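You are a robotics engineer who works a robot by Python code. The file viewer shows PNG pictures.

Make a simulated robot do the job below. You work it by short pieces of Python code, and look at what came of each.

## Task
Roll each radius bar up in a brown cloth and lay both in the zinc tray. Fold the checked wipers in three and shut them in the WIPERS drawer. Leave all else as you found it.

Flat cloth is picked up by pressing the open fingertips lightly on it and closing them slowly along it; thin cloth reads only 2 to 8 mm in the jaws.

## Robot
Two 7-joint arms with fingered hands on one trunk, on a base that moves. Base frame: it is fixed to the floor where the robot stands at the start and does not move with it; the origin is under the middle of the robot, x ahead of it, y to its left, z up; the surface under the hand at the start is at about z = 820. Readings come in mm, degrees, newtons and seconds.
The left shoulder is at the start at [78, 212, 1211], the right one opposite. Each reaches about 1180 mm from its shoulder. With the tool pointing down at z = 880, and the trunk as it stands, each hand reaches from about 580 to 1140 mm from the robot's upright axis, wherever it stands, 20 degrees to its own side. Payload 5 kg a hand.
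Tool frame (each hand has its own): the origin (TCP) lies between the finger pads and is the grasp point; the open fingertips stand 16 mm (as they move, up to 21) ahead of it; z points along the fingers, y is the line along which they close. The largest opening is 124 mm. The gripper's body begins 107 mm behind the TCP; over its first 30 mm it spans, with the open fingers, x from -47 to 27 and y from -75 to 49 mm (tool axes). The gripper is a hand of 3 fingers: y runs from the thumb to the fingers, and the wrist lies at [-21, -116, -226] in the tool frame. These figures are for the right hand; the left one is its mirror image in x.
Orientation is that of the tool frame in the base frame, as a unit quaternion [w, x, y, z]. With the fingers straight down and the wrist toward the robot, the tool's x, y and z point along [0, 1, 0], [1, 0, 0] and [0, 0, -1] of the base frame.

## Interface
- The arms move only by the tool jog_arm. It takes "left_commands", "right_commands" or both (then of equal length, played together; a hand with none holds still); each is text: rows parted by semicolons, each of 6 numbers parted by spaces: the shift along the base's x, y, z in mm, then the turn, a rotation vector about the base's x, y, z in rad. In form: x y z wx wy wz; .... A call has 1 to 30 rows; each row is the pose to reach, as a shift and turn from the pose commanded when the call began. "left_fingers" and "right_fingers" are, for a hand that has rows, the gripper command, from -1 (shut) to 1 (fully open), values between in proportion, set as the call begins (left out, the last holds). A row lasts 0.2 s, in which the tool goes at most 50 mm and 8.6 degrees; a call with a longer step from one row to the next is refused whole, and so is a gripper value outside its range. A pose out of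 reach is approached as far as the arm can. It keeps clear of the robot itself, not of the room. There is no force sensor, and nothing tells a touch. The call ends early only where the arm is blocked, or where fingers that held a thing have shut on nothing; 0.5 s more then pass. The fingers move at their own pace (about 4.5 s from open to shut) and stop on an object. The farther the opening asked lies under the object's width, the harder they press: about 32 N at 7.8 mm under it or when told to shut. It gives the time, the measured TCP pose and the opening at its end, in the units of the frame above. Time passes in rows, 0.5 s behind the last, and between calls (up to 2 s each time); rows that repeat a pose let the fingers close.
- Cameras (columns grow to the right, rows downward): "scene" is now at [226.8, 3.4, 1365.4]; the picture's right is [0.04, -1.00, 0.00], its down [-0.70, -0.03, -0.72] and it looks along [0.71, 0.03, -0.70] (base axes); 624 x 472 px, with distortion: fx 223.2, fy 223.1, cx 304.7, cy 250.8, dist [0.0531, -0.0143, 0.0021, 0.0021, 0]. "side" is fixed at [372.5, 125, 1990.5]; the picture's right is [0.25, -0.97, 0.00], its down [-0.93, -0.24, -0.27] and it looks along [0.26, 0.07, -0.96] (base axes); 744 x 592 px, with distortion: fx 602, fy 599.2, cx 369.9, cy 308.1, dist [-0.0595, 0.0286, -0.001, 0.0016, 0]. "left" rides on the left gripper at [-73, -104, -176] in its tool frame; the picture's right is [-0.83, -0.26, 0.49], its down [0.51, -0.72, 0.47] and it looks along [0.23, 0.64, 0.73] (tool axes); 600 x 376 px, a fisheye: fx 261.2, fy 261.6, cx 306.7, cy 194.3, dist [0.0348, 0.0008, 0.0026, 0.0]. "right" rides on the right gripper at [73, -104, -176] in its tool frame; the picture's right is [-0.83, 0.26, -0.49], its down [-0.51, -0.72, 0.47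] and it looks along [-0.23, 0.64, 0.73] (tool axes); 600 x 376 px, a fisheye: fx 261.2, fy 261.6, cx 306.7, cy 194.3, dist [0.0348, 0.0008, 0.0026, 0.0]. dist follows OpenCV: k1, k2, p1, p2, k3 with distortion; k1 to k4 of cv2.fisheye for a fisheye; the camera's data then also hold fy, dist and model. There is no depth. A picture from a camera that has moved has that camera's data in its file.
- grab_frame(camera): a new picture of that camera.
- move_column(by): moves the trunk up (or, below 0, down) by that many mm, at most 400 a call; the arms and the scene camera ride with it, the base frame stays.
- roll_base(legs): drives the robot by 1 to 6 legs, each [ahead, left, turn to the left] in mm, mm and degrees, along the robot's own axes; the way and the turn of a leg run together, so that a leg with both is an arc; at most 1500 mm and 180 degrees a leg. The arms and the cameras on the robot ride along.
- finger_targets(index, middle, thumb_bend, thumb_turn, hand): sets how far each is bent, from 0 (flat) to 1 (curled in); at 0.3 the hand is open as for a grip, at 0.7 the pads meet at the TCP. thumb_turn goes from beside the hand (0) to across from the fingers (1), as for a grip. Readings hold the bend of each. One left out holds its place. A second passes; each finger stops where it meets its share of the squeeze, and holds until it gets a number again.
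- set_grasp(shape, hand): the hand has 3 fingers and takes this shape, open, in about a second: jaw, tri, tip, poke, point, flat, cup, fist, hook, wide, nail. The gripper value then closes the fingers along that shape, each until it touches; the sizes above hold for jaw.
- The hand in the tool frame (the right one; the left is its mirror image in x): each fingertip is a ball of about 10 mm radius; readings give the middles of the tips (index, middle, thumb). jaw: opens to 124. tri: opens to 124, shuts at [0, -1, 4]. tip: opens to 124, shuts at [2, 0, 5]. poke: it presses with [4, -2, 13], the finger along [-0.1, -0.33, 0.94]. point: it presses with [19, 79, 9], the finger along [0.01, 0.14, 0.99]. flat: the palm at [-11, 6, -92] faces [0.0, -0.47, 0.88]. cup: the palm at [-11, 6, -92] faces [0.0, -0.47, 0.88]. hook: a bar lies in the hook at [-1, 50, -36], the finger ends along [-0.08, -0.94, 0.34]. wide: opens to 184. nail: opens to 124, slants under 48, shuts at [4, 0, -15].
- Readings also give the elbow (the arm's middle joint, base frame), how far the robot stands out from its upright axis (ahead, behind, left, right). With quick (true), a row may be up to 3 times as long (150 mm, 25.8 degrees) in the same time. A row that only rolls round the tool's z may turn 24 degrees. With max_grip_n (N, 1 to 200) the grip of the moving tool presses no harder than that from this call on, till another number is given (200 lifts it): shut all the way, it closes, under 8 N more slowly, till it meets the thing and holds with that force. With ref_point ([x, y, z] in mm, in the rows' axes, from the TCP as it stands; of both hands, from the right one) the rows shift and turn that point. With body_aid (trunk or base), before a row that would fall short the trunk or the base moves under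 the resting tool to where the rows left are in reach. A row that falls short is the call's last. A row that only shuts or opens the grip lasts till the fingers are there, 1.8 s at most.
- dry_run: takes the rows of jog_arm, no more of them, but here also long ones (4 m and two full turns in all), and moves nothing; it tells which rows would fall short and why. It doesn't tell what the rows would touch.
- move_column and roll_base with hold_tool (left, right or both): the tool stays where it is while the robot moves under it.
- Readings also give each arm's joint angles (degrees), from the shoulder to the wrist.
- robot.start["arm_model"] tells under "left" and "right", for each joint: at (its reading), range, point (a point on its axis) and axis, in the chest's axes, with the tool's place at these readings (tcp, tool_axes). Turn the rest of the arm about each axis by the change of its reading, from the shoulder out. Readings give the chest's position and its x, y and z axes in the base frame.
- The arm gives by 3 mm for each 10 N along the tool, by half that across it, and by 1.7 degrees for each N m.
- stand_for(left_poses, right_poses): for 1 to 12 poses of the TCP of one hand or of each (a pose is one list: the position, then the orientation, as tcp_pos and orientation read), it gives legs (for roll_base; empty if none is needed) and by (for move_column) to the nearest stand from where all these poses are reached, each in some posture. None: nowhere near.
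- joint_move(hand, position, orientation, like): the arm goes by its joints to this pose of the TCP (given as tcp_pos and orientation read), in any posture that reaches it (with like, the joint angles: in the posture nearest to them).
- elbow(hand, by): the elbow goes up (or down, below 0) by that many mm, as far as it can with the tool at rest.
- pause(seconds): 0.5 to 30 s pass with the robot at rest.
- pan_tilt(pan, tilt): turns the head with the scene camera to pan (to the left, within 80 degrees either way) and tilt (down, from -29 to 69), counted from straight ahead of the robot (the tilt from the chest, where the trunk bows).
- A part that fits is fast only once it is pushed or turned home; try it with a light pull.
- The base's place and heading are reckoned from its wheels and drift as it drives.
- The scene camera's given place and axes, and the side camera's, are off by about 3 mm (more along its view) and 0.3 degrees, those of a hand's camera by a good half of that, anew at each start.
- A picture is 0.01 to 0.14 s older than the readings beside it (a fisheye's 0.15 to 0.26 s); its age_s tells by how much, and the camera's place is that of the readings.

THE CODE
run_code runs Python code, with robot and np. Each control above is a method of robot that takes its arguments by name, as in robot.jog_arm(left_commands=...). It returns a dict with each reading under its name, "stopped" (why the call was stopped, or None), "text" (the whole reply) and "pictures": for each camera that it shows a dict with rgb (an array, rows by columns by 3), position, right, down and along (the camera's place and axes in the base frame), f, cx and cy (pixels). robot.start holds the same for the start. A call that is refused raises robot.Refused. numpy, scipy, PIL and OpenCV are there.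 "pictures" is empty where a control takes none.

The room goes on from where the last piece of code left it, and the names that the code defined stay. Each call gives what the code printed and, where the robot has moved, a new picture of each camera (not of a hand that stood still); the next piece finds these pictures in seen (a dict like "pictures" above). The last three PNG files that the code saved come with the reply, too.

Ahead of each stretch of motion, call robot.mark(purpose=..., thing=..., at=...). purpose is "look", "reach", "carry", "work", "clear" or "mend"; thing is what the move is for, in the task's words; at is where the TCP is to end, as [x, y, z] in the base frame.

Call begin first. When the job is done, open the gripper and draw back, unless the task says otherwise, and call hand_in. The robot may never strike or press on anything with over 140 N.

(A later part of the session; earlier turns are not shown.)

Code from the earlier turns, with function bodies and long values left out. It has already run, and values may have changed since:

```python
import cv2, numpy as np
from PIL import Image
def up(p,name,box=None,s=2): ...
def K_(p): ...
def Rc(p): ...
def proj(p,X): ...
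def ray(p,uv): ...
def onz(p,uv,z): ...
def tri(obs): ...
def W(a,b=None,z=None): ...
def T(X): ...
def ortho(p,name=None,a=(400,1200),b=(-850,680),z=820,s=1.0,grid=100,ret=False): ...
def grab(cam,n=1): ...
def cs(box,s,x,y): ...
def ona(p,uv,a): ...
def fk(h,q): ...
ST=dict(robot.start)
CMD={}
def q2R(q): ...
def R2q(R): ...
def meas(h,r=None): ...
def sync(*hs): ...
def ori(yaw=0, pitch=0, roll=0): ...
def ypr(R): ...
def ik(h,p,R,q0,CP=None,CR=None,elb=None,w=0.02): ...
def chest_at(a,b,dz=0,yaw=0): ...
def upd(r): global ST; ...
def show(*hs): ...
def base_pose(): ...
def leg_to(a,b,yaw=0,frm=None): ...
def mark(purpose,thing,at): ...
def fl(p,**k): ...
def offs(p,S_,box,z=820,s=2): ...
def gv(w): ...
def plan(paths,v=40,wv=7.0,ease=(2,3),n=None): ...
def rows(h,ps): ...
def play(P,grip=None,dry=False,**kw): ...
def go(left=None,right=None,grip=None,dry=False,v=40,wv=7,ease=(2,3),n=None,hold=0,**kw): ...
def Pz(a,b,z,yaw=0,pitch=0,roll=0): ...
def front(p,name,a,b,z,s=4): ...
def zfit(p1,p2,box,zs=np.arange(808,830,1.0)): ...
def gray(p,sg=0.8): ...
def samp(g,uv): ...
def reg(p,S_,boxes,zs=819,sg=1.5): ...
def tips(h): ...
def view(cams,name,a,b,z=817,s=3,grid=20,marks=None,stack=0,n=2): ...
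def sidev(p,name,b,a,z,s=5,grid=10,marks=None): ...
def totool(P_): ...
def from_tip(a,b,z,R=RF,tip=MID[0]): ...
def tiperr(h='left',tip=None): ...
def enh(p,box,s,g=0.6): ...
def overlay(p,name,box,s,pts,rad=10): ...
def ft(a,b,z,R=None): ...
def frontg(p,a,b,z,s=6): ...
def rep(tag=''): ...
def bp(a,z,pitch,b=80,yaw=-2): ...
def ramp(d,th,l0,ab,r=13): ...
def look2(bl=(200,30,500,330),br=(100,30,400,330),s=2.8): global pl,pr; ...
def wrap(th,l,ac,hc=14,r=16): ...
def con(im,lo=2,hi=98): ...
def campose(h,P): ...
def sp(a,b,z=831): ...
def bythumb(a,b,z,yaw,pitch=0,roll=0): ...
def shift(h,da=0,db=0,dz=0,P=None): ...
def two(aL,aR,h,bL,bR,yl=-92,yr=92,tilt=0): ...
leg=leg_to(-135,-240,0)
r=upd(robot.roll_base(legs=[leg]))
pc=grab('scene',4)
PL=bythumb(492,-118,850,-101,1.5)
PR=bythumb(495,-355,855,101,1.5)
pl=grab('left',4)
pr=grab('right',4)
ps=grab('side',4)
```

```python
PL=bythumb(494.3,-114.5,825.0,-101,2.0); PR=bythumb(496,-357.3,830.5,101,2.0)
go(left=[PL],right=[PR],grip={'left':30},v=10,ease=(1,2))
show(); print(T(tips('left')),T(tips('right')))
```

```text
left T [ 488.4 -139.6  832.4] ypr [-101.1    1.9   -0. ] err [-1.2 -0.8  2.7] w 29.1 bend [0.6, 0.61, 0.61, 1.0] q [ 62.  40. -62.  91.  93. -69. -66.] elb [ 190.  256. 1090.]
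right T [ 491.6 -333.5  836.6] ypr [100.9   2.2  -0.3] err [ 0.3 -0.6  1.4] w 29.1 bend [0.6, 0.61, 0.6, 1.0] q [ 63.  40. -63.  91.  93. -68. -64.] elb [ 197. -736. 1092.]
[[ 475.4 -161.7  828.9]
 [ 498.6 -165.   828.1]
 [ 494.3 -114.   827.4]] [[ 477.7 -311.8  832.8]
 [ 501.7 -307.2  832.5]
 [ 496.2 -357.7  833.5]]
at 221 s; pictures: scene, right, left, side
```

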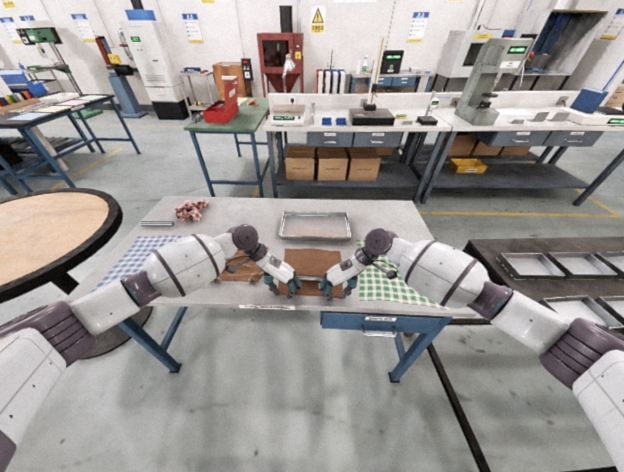

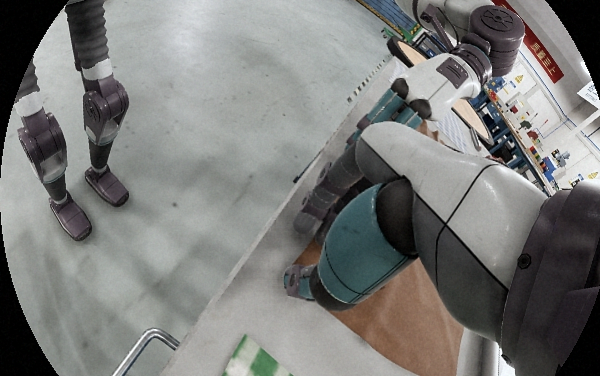

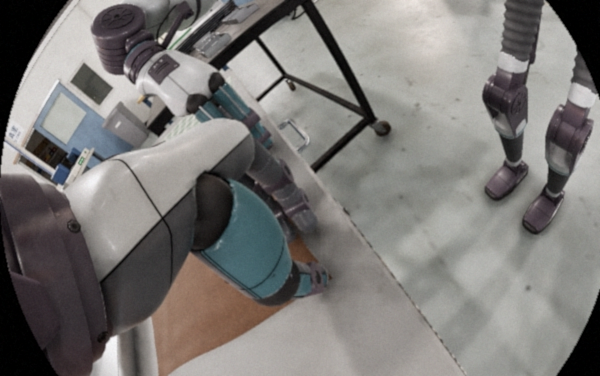

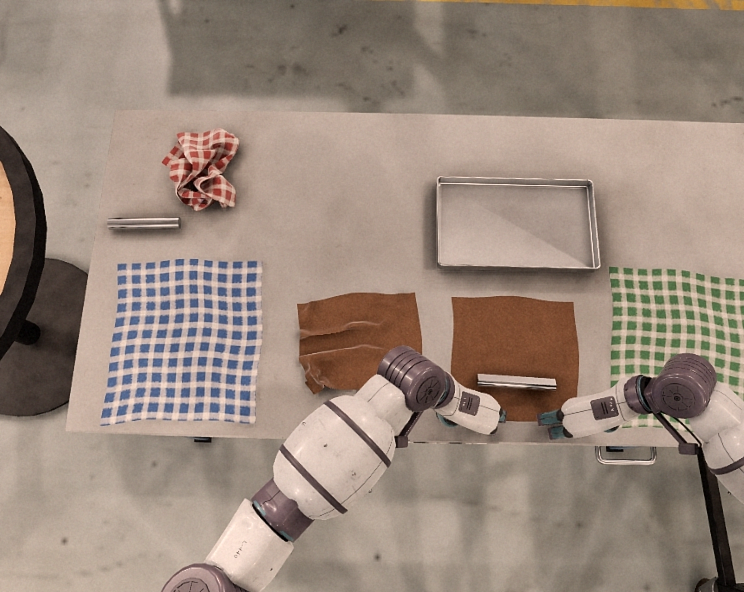

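```python
def pinch_close(d=16,n=6,hands=('left','right'),dz={}):
    P={}
    for h in hands:
        p,R=CMD[h]; y=R[:,1].copy(); y[2]=0; y/=np.linalg.norm(y); dd=d[h] if isinstance(d,dict) else d
        P[h]=[(p+y*dd*(i+1)/n+np.array([0,0,dz.get(h,0)]),R) for i in range(n)]; P[h].append(P[h][-1])
    return play(P,{h:0 for h in hands})
CMD['right']=(CMD['right'][0],CMD['right'][1])
go(right=[bythumb(496,-357.3,828.3,101,2.6)],n=1)
pinch_close(17,5)
show(); print(T(tips('left')),T(tips('right')))
look2((220,150,420,350),(180,150,400,350),4)
```

```text
left T [ 485.3 -156.   832.5] ypr [-101.1    1.9   -0. ] err [-1.1 -0.4  2.8] w 0.0 bend [0.7, 0.71, 0.7, 1.0] q [ 62.  39. -62.  92.  92. -68. -64.] elb [ 195.  248. 1087.]
right T [ 488.4 -318.   837.4] ypr [100.8   2.4   0.1] err [ 0.4 -1.7  4.2] w 0.0 bend [0.7, 0.71, 0.7, 1.0] q [ 63.  39. -63.  91.  93. -68. -63.] elb [ 202. -728. 1089.]
[[ 476.3 -157.8  827.7]
 [ 499.3 -162.6  827.7]
 [ 487.4 -143.5  828.4]] [[ 479.3 -315.8  832.8]
 [ 502.  -311.1  831.9]
 [ 490.3 -328.9  832.1]]
at 224 s; pictures: scene, right, left, side, h.png
```

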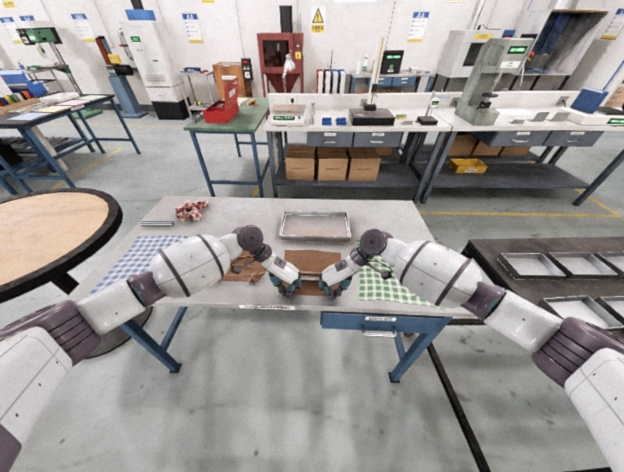

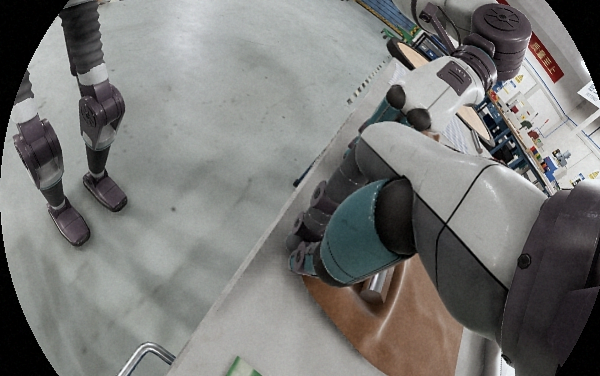

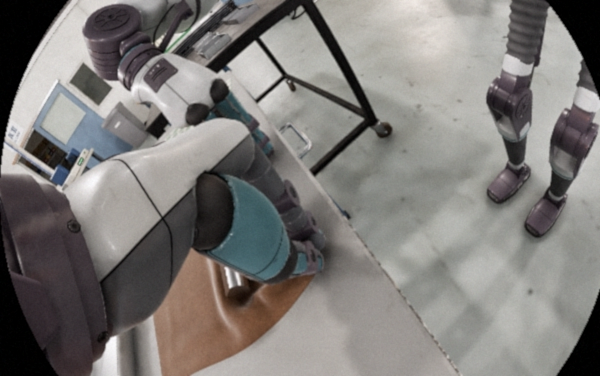

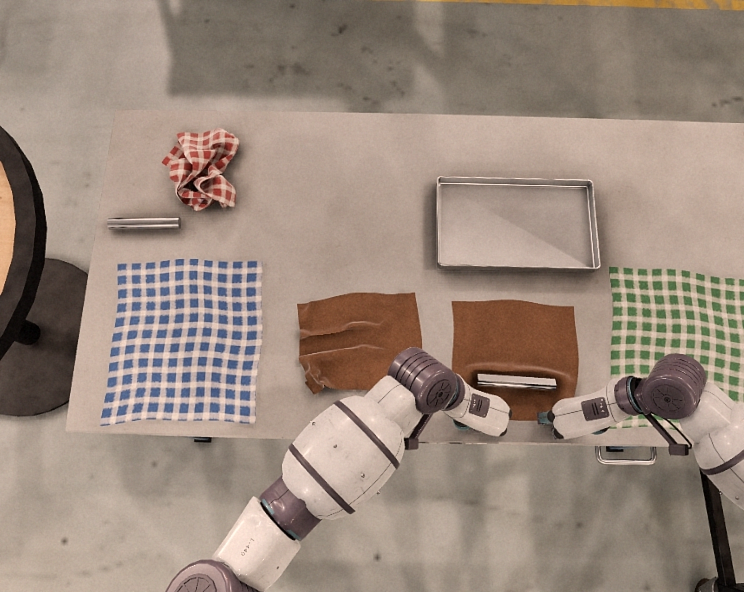

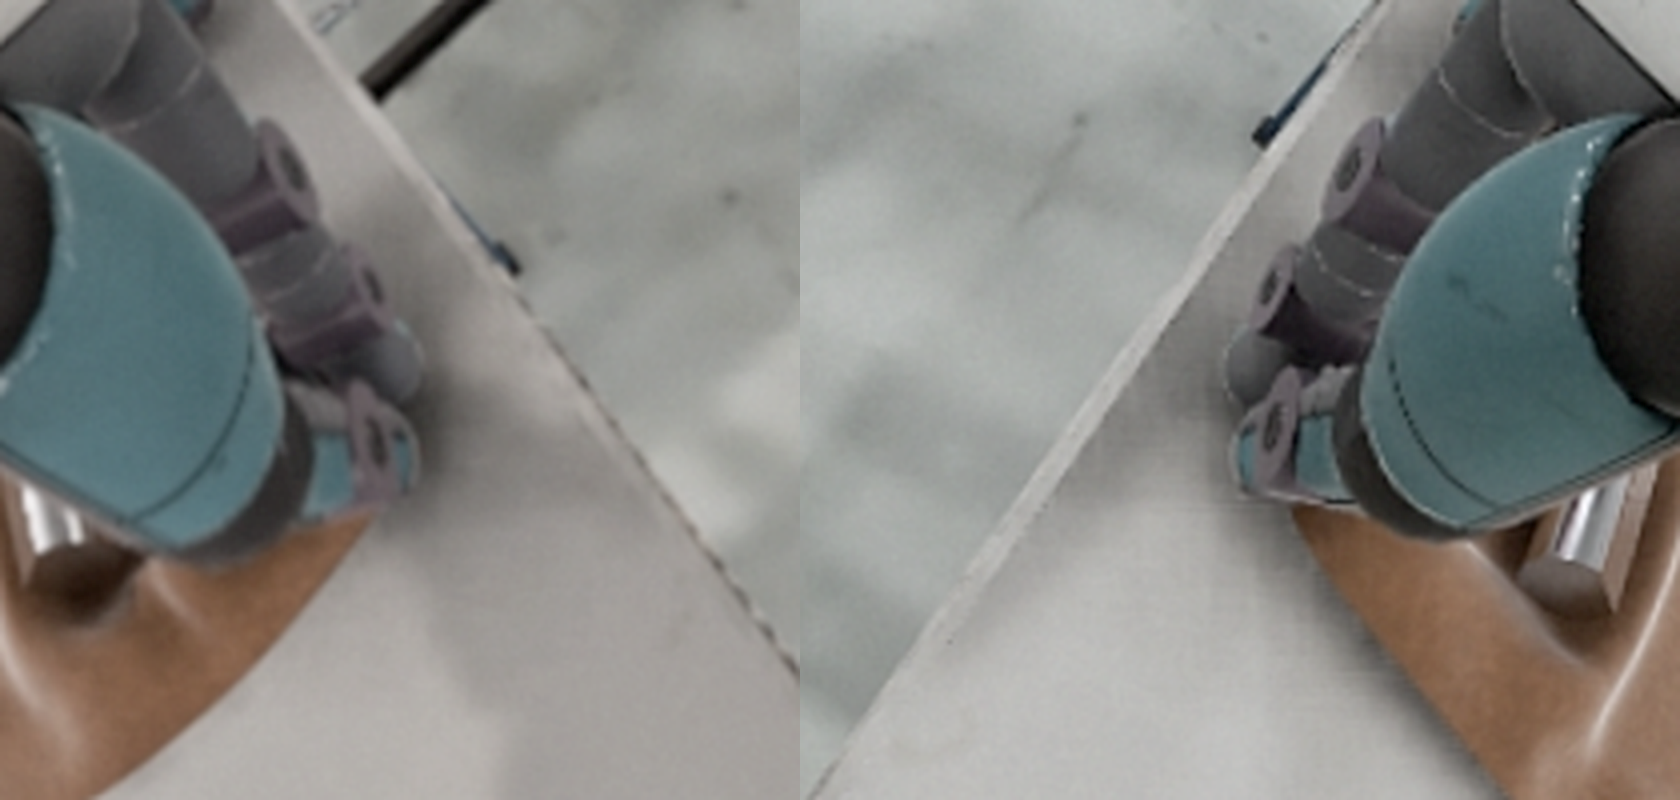

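```python
CL={'left':np.array([8,-2.5,4.5]),'right':np.array([-8,-2.5,4.5])}
ZT={'left':817.5,'right':822.3}
def byclamp(h,a,b,hh,yaw,pitch=0,roll=0,c=None):
    R=ori(yaw,pitch,roll); return (W(a,b,ZT[h]+hh)-R@(CL[h] if c is None else c),R)
def clamp(h,c=None):
    p,R=meas(h); return T(p+R@(CL[h] if c is None else c))
print(clamp('left'),clamp('right'))
L_=[];R_=[]
for x,hh,yw,bc,sp in((-62,30,96,-237,86),(-36,50,76,-239,88),(-4,56,50,-241,88.5),(22,45,28,-242,89),(31,28,20,-242,89),(30,17,20,-242,89)):
    L_.append(byclamp('left',568+x,bc+sp,hh,-yw)); R_.append(byclamp('right',565.5+x,bc-sp,hh,yw))
mark('work','brown cloth round the radius bar',L_[-1][0])
go(left=L_,right=R_,v=14,wv=7,ease=(2,2))
show(); print(clamp('left'),clamp('right'))
look2((220,60,520,360),(80,60,380,360),2.9)
ps=grab('side',4); ortho(ps,'v.png',(480,680),(-400,-80),z=830,s=3,grid=10)
```

```text
[ 493.6 -155.2  827.9] [ 496.7 -318.8  832.8]
left T [ 596.9 -163.   840.8] ypr [-19.9   0.   -0.2] err [-0.7 -1.6  1.8] w 0.0 bend [0.7, 0.71, 0.7, 1.0] q [ 57.  35. -57.  98.  33. -63.  34.] elb [ 189.  216. 1050.]
right T [ 595.7 -322.1  845.4] ypr [20.1  0.3  0. ] err [0.6 0.6 1.6] w 0.0 bend [0.7, 0.71, 0.7, 1.0] q [ 58.  35. -58.  98.  33. -63.  35.] elb [ 191. -706. 1055.]
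[ 597.3 -154.6  836.3] [ 596.1 -330.4  840.9]
at 228 s; pictures: scene, right, left, side, h.png, v.png
```

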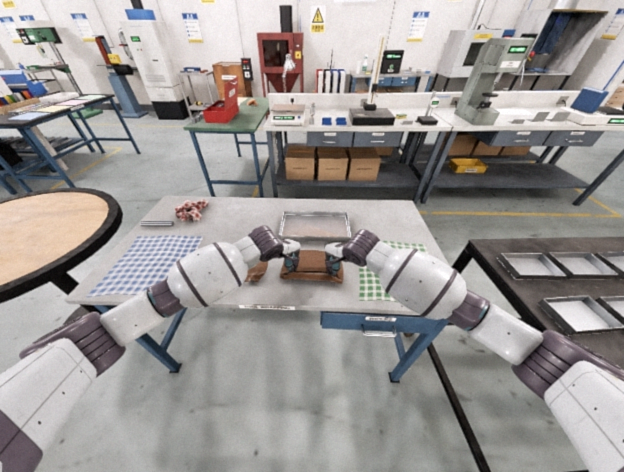

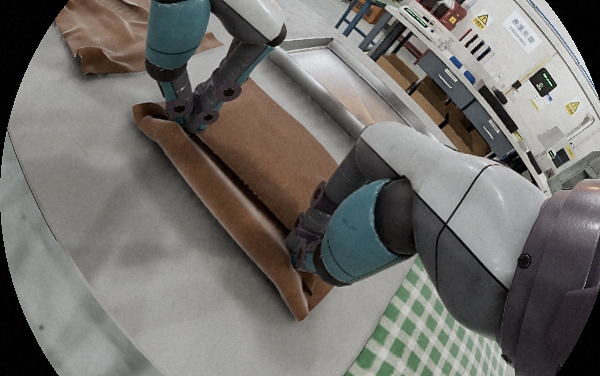

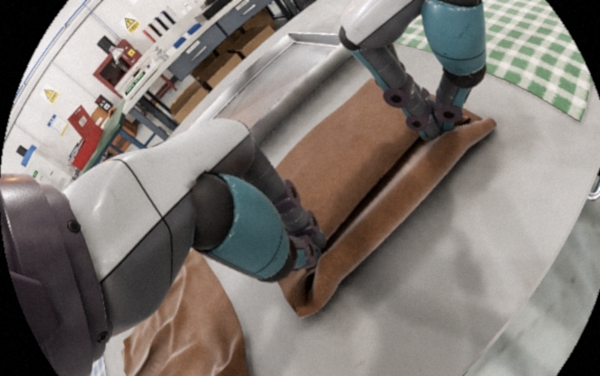

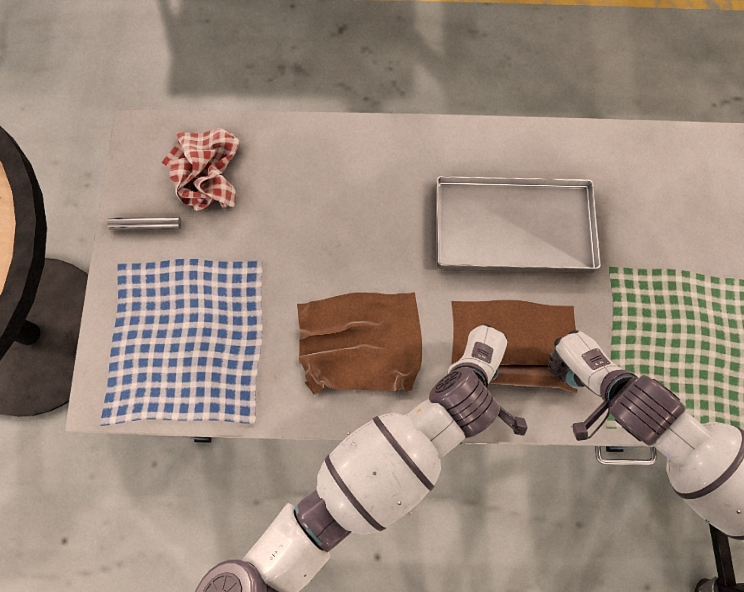

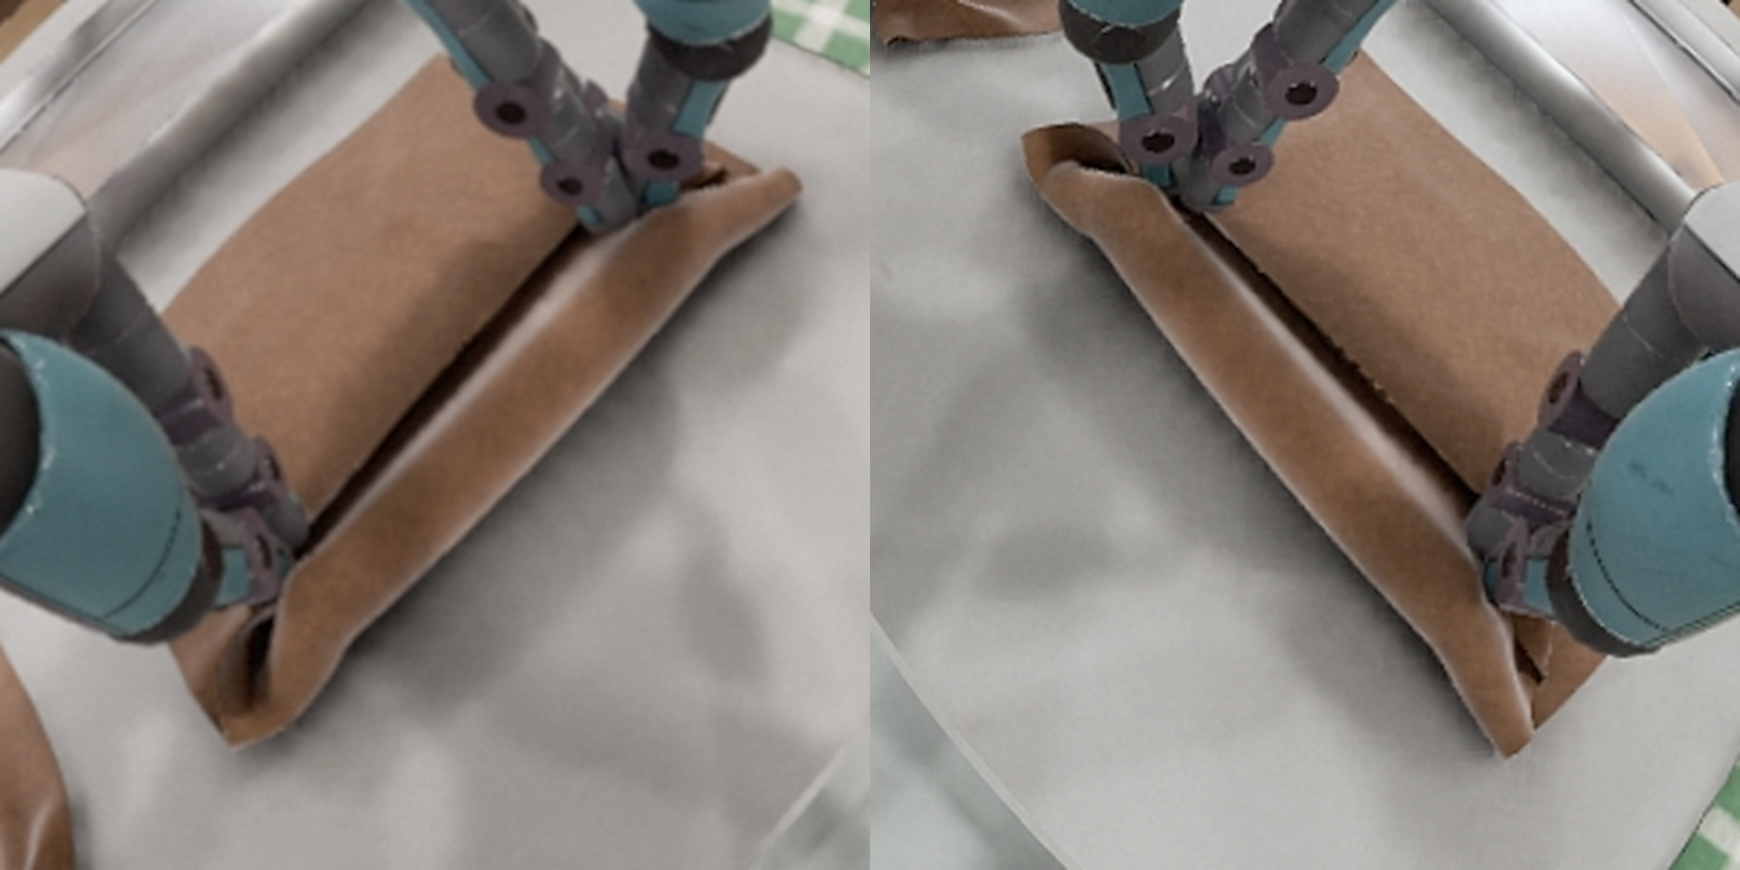

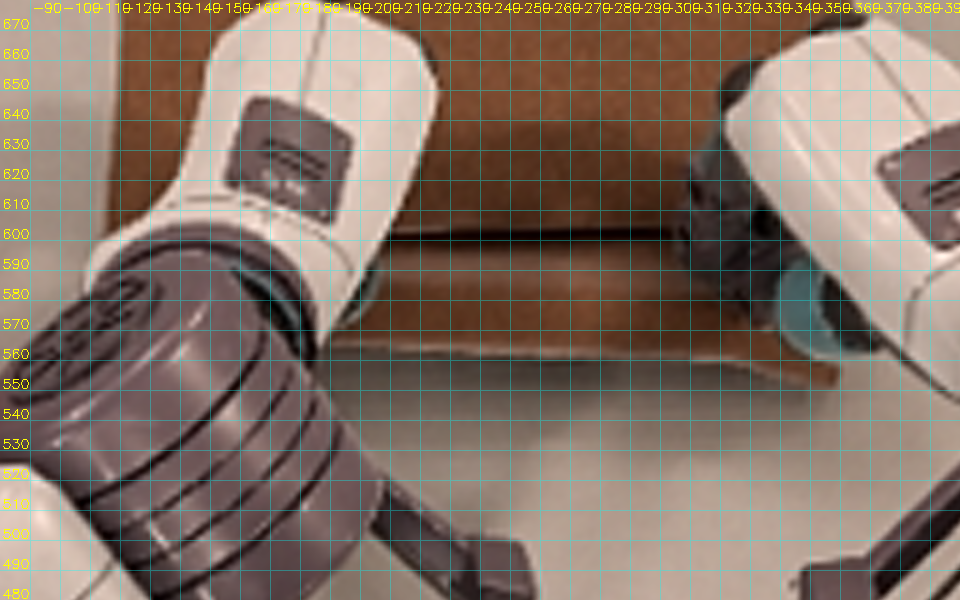

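```python
go(left=[byclamp('left',592,-153.5,14,-18),byclamp('left',583,-153.5,13,-16)],right=[byclamp('right',589.5,-331,14,18),byclamp('right',580.5,-331,13,16)],v=5,ease=(1,1))
show(); print(clamp('left'),clamp('right'))
look2((220,60,520,360),(80,60,380,360),2.9)
ps=grab('side',4); ortho(ps,'v.png',(480,680),(-400,-80),z=830,s=3,grid=10)
```

```text
left T [ 583.5 -163.3  837.9] ypr [-15.9   0.   -0.3] err [ 0.3 -1.4  2.9] w 0.0 bend [0.7, 0.71, 0.7, 1.0] q [ 55.  35. -57. 100.  29. -66.  39.] elb [ 181.  217. 1041.]
right T [ 581.7 -322.6  842.4] ypr [16.   0.2  0.3] err [ 1.  -0.   2.6] w 0.0 bend [0.7, 0.71, 0.7, 1.0] q [ 56.  35. -58. 101.  30. -66.  40.] elb [ 182. -707. 1046.]
[ 583.3 -154.9  833.4] [ 581.5 -331.   837.9]
at 229 s; pictures: scene, right, left, side, h.png, v.png
```

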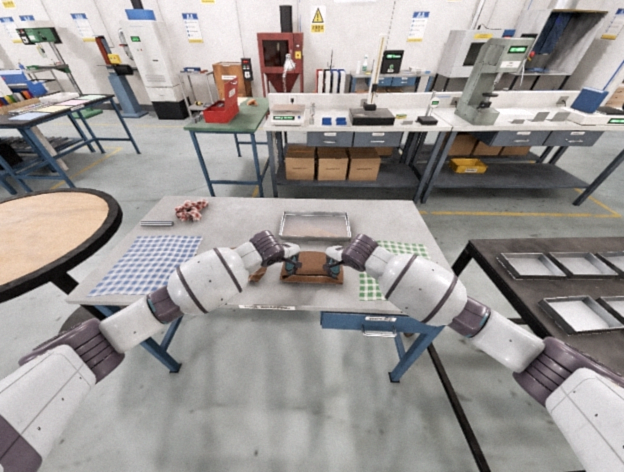

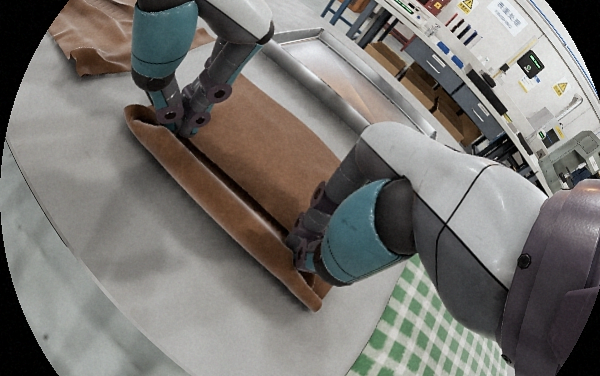

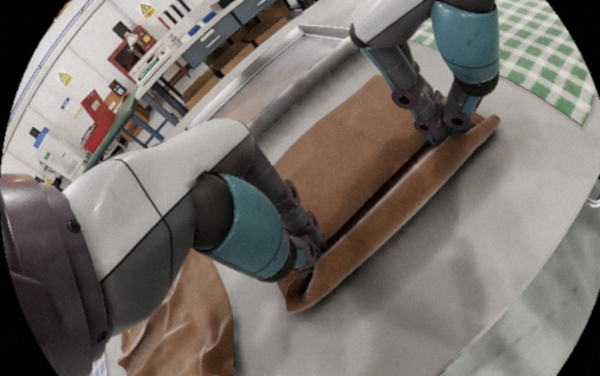

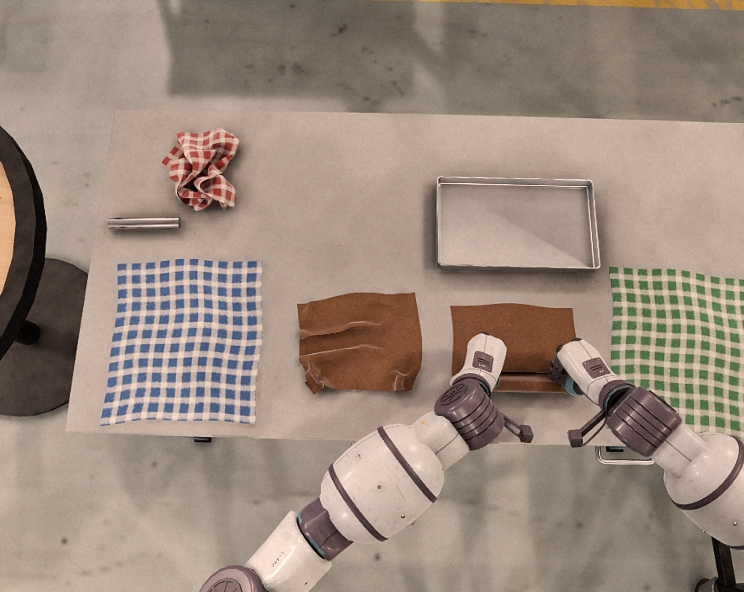

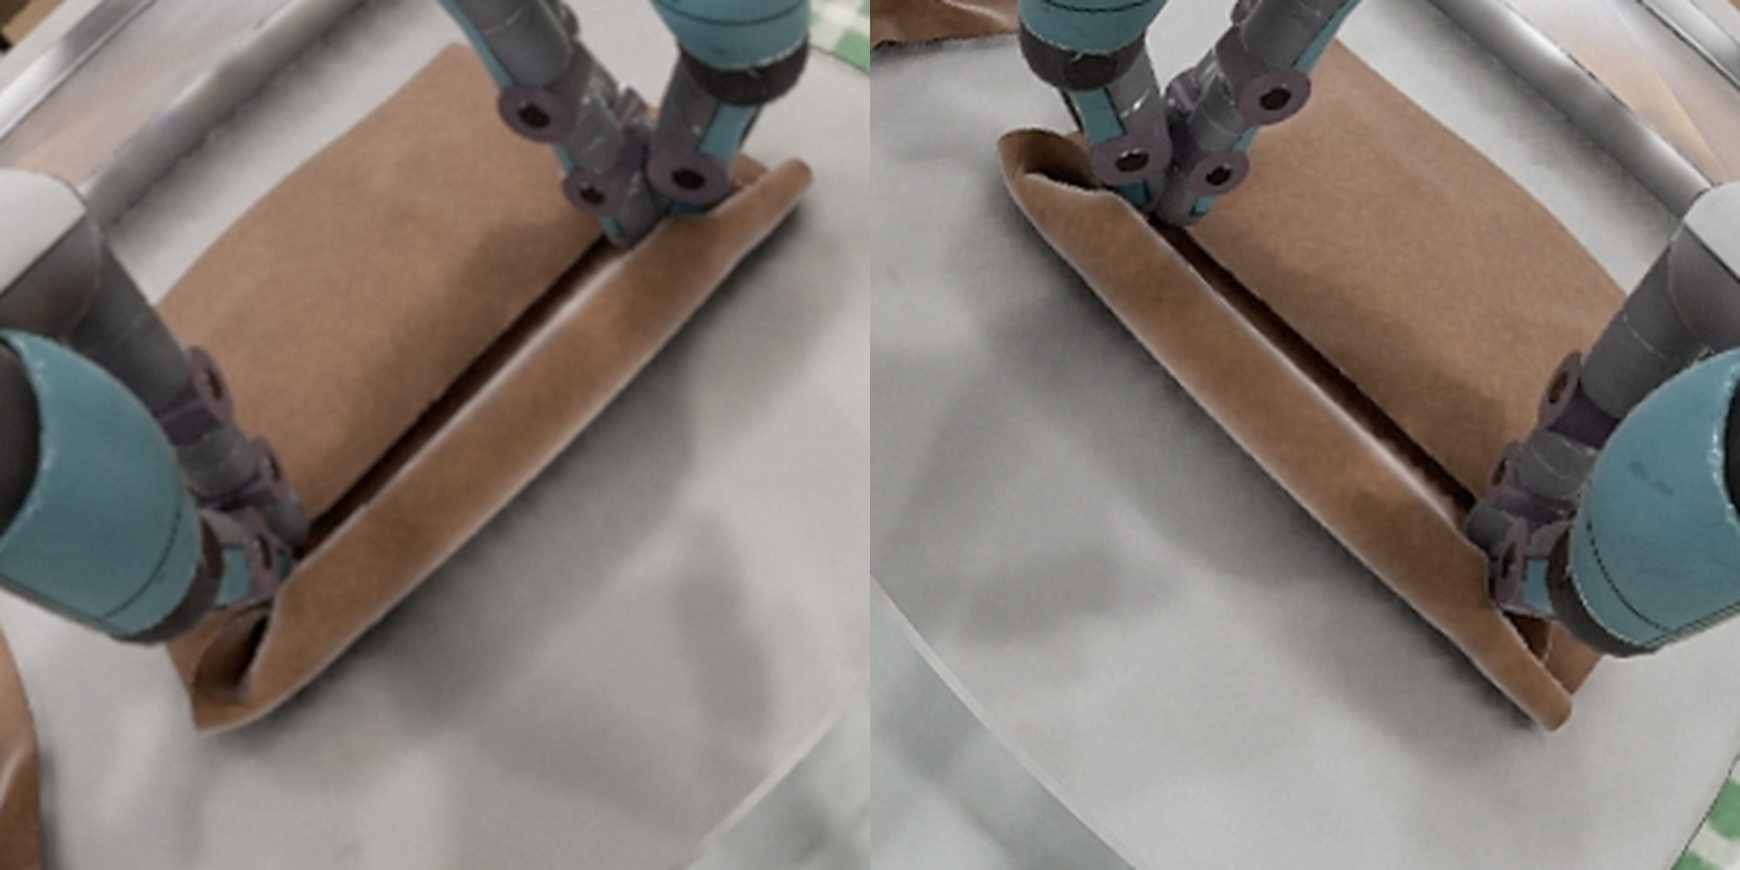

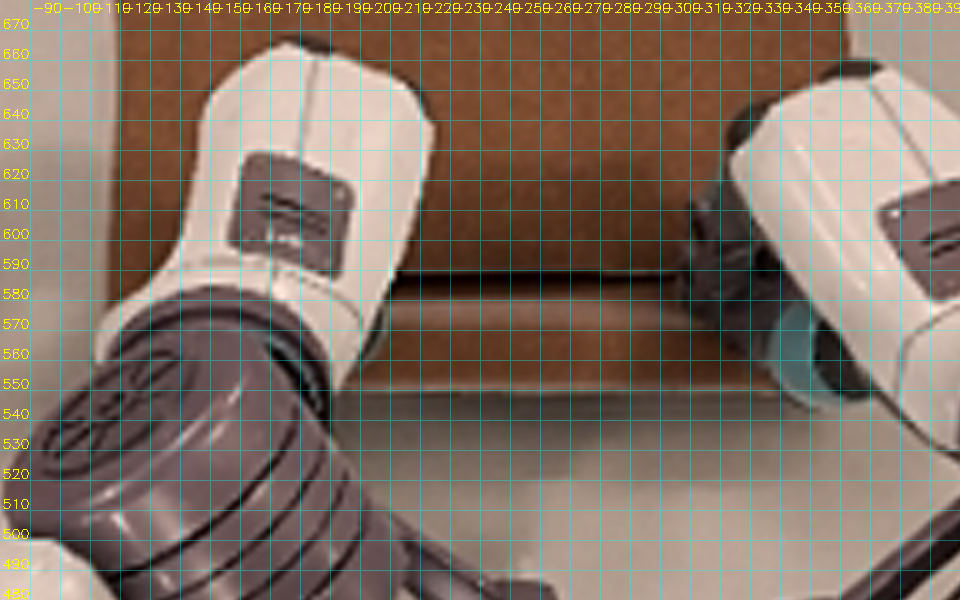

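```python
mark('clear','brown cloth',W(640,-140,890))
go(left=[shift('left',12,1,2)],right=[shift('right',12,-1,2)],grip={'left':30,'right':30},n=5,ease=(0,0))
go(left=[shift('left',4,4,35),Pz(660,-135,893,-55,2)],right=[shift('right',4,-4,35),Pz(660,-350,897,55,2)],v=25,wv=7.5)
show()
look2((220,60,520,360),(80,60,380,360),2.9)
ps=grab('side',4); ortho(ps,'v.png',(520,760),(-400,-80),z=825,s=3,grid=10)
```

```text
left T [ 659.6 -135.5  893.3] ypr [-54.9   2.   -0.1] err [-0.4 -0.5  0.3] w 30.7 bend [0.6, 0.61, 0.6, 1.0] q [ 67.  35. -57.  82.  72. -57. -22.] elb [ 235.  219. 1108.]
right T [ 660.1 -350.2  897.6] ypr [55.1  2.2  0.1] err [ 0.1 -0.2  0.6] w 30.1 bend [0.6, 0.6, 0.6, 1.0] q [ 68.  35. -58.  82.  73. -56. -22.] elb [ 236. -707. 1111.]
at 233 s; pictures: scene, right, left, side, h.png, v.png
```

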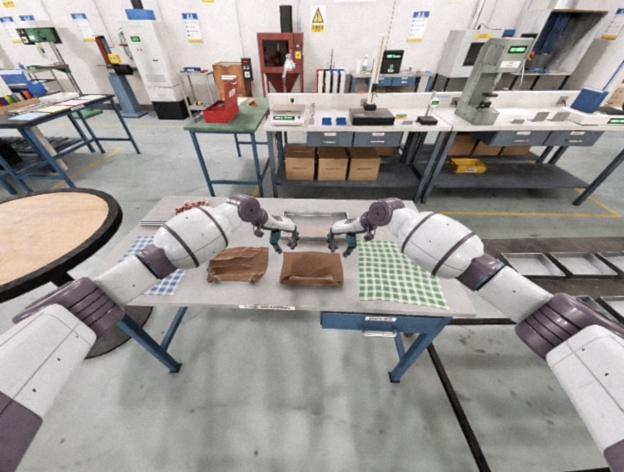

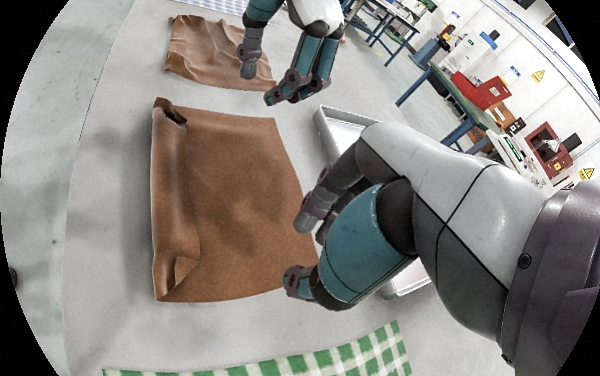

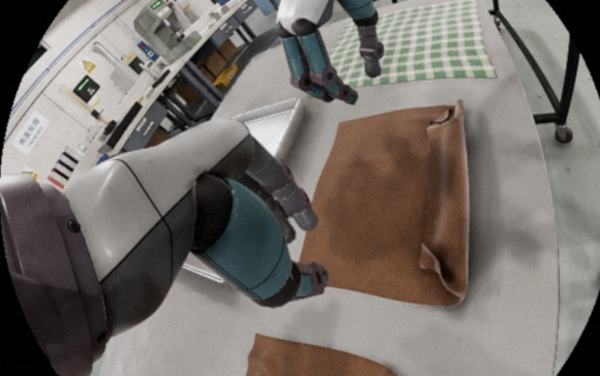

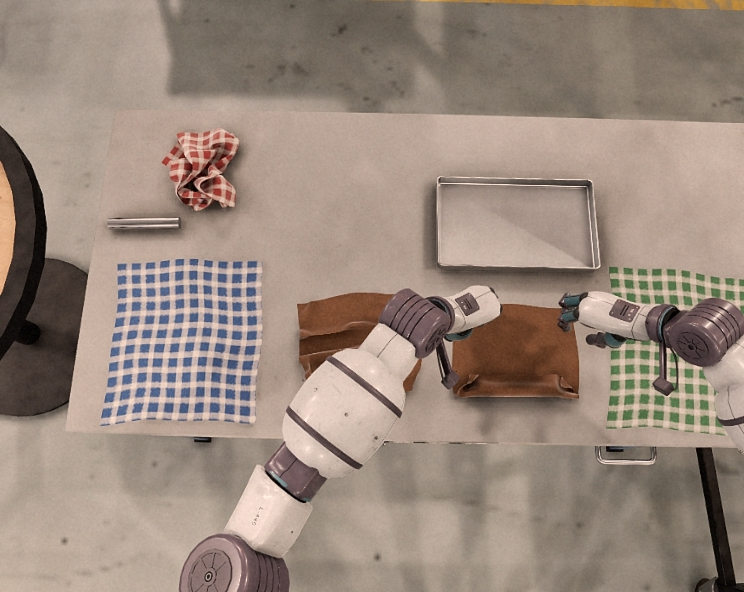

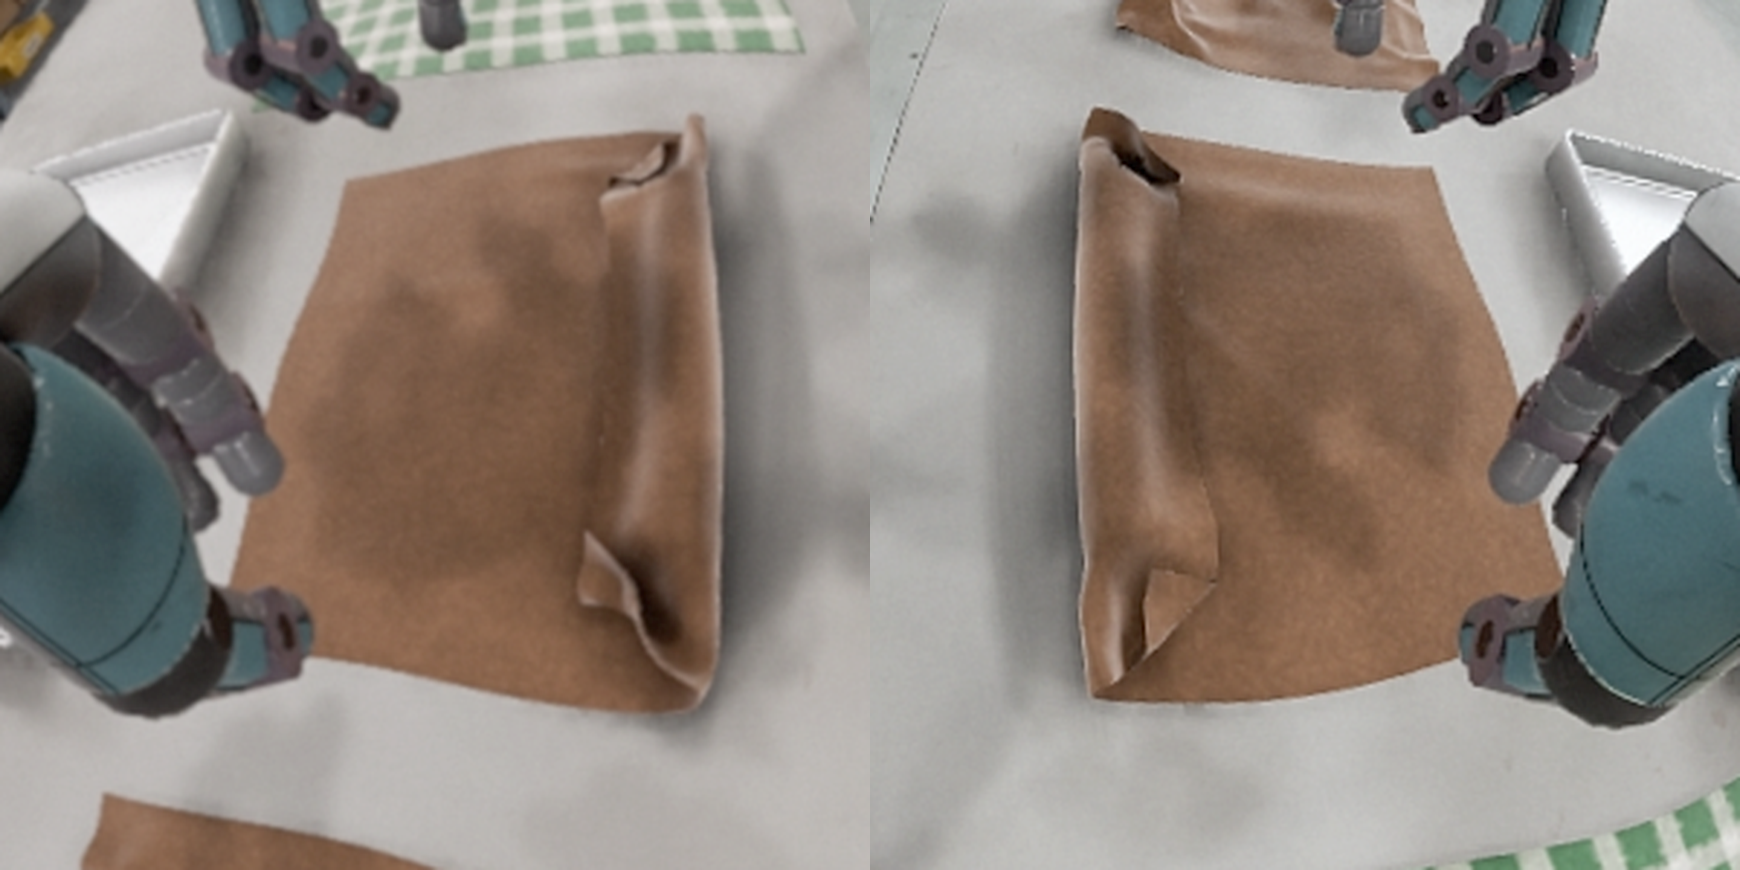

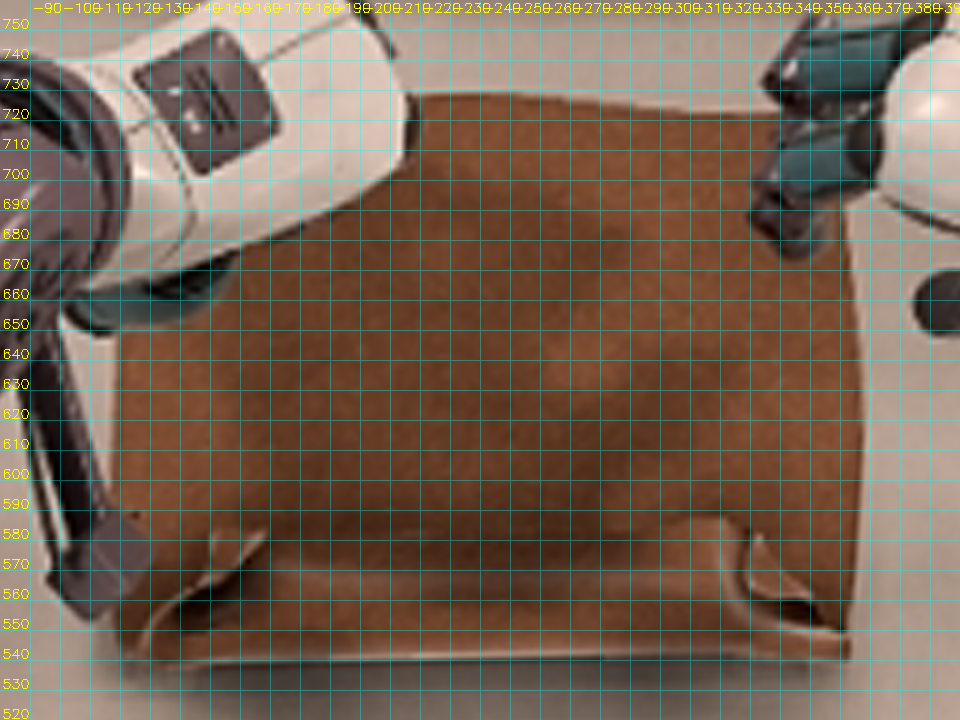

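```python
PL=bythumb(711,-121,850,-86,1.5); PR=bythumb(713,-357,855,86,1.5)
mark('reach','brown cloth (far corners)',PL[0])
go(left=[PL],right=[PR],v=25,wv=7.5)
show(); print(T(tips('left')),T(tips('right')))
pl=grab('left',4); pr=grab('right',4)
view([pl],'vl.png',(650,770),(-220,-90),z=817.5,s=6,grid=10)
view([pr],'vr.png',(650,770),(-390,-260),z=822.3,s=6,grid=10)
Image.fromarray(np.concatenate([enh(pl,(340,90,500,300),5,.8),enh(pr,(110,90,270,300),5,.8)],1)).save('h.png')
```

```text
left T [ 711.9 -146.9  855.2] ypr [-86.    1.3  -0.1] err [-0.8 -1.1  0.7] w 30.7 bend [0.6, 0.61, 0.6, 1.0] q [ 75.  21. -57.  49.  92. -72. -72.] elb [ 305.  109. 1128.]
right T [ 714.6 -333.2  860.3] ypr [86.1  1.6 -0. ] err [-0.2 -1.   0.8] w 30.1 bend [0.6, 0.6, 0.6, 1.0] q [ 75.  20. -57.  49.  91. -72. -72.] elb [ 308. -591. 1129.]
[[ 705.1 -173.1  851.1]
 [ 729.4 -168.9  850.5]
 [ 710.4 -121.4  852. ]] [[ 708.1 -307.5  855.4]
 [ 732.3 -308.7  855.9]
 [ 712.1 -359.7  856.8]]
at 235 s; pictures: scene, right, left, side, vl.png, vr.png, h.png
```

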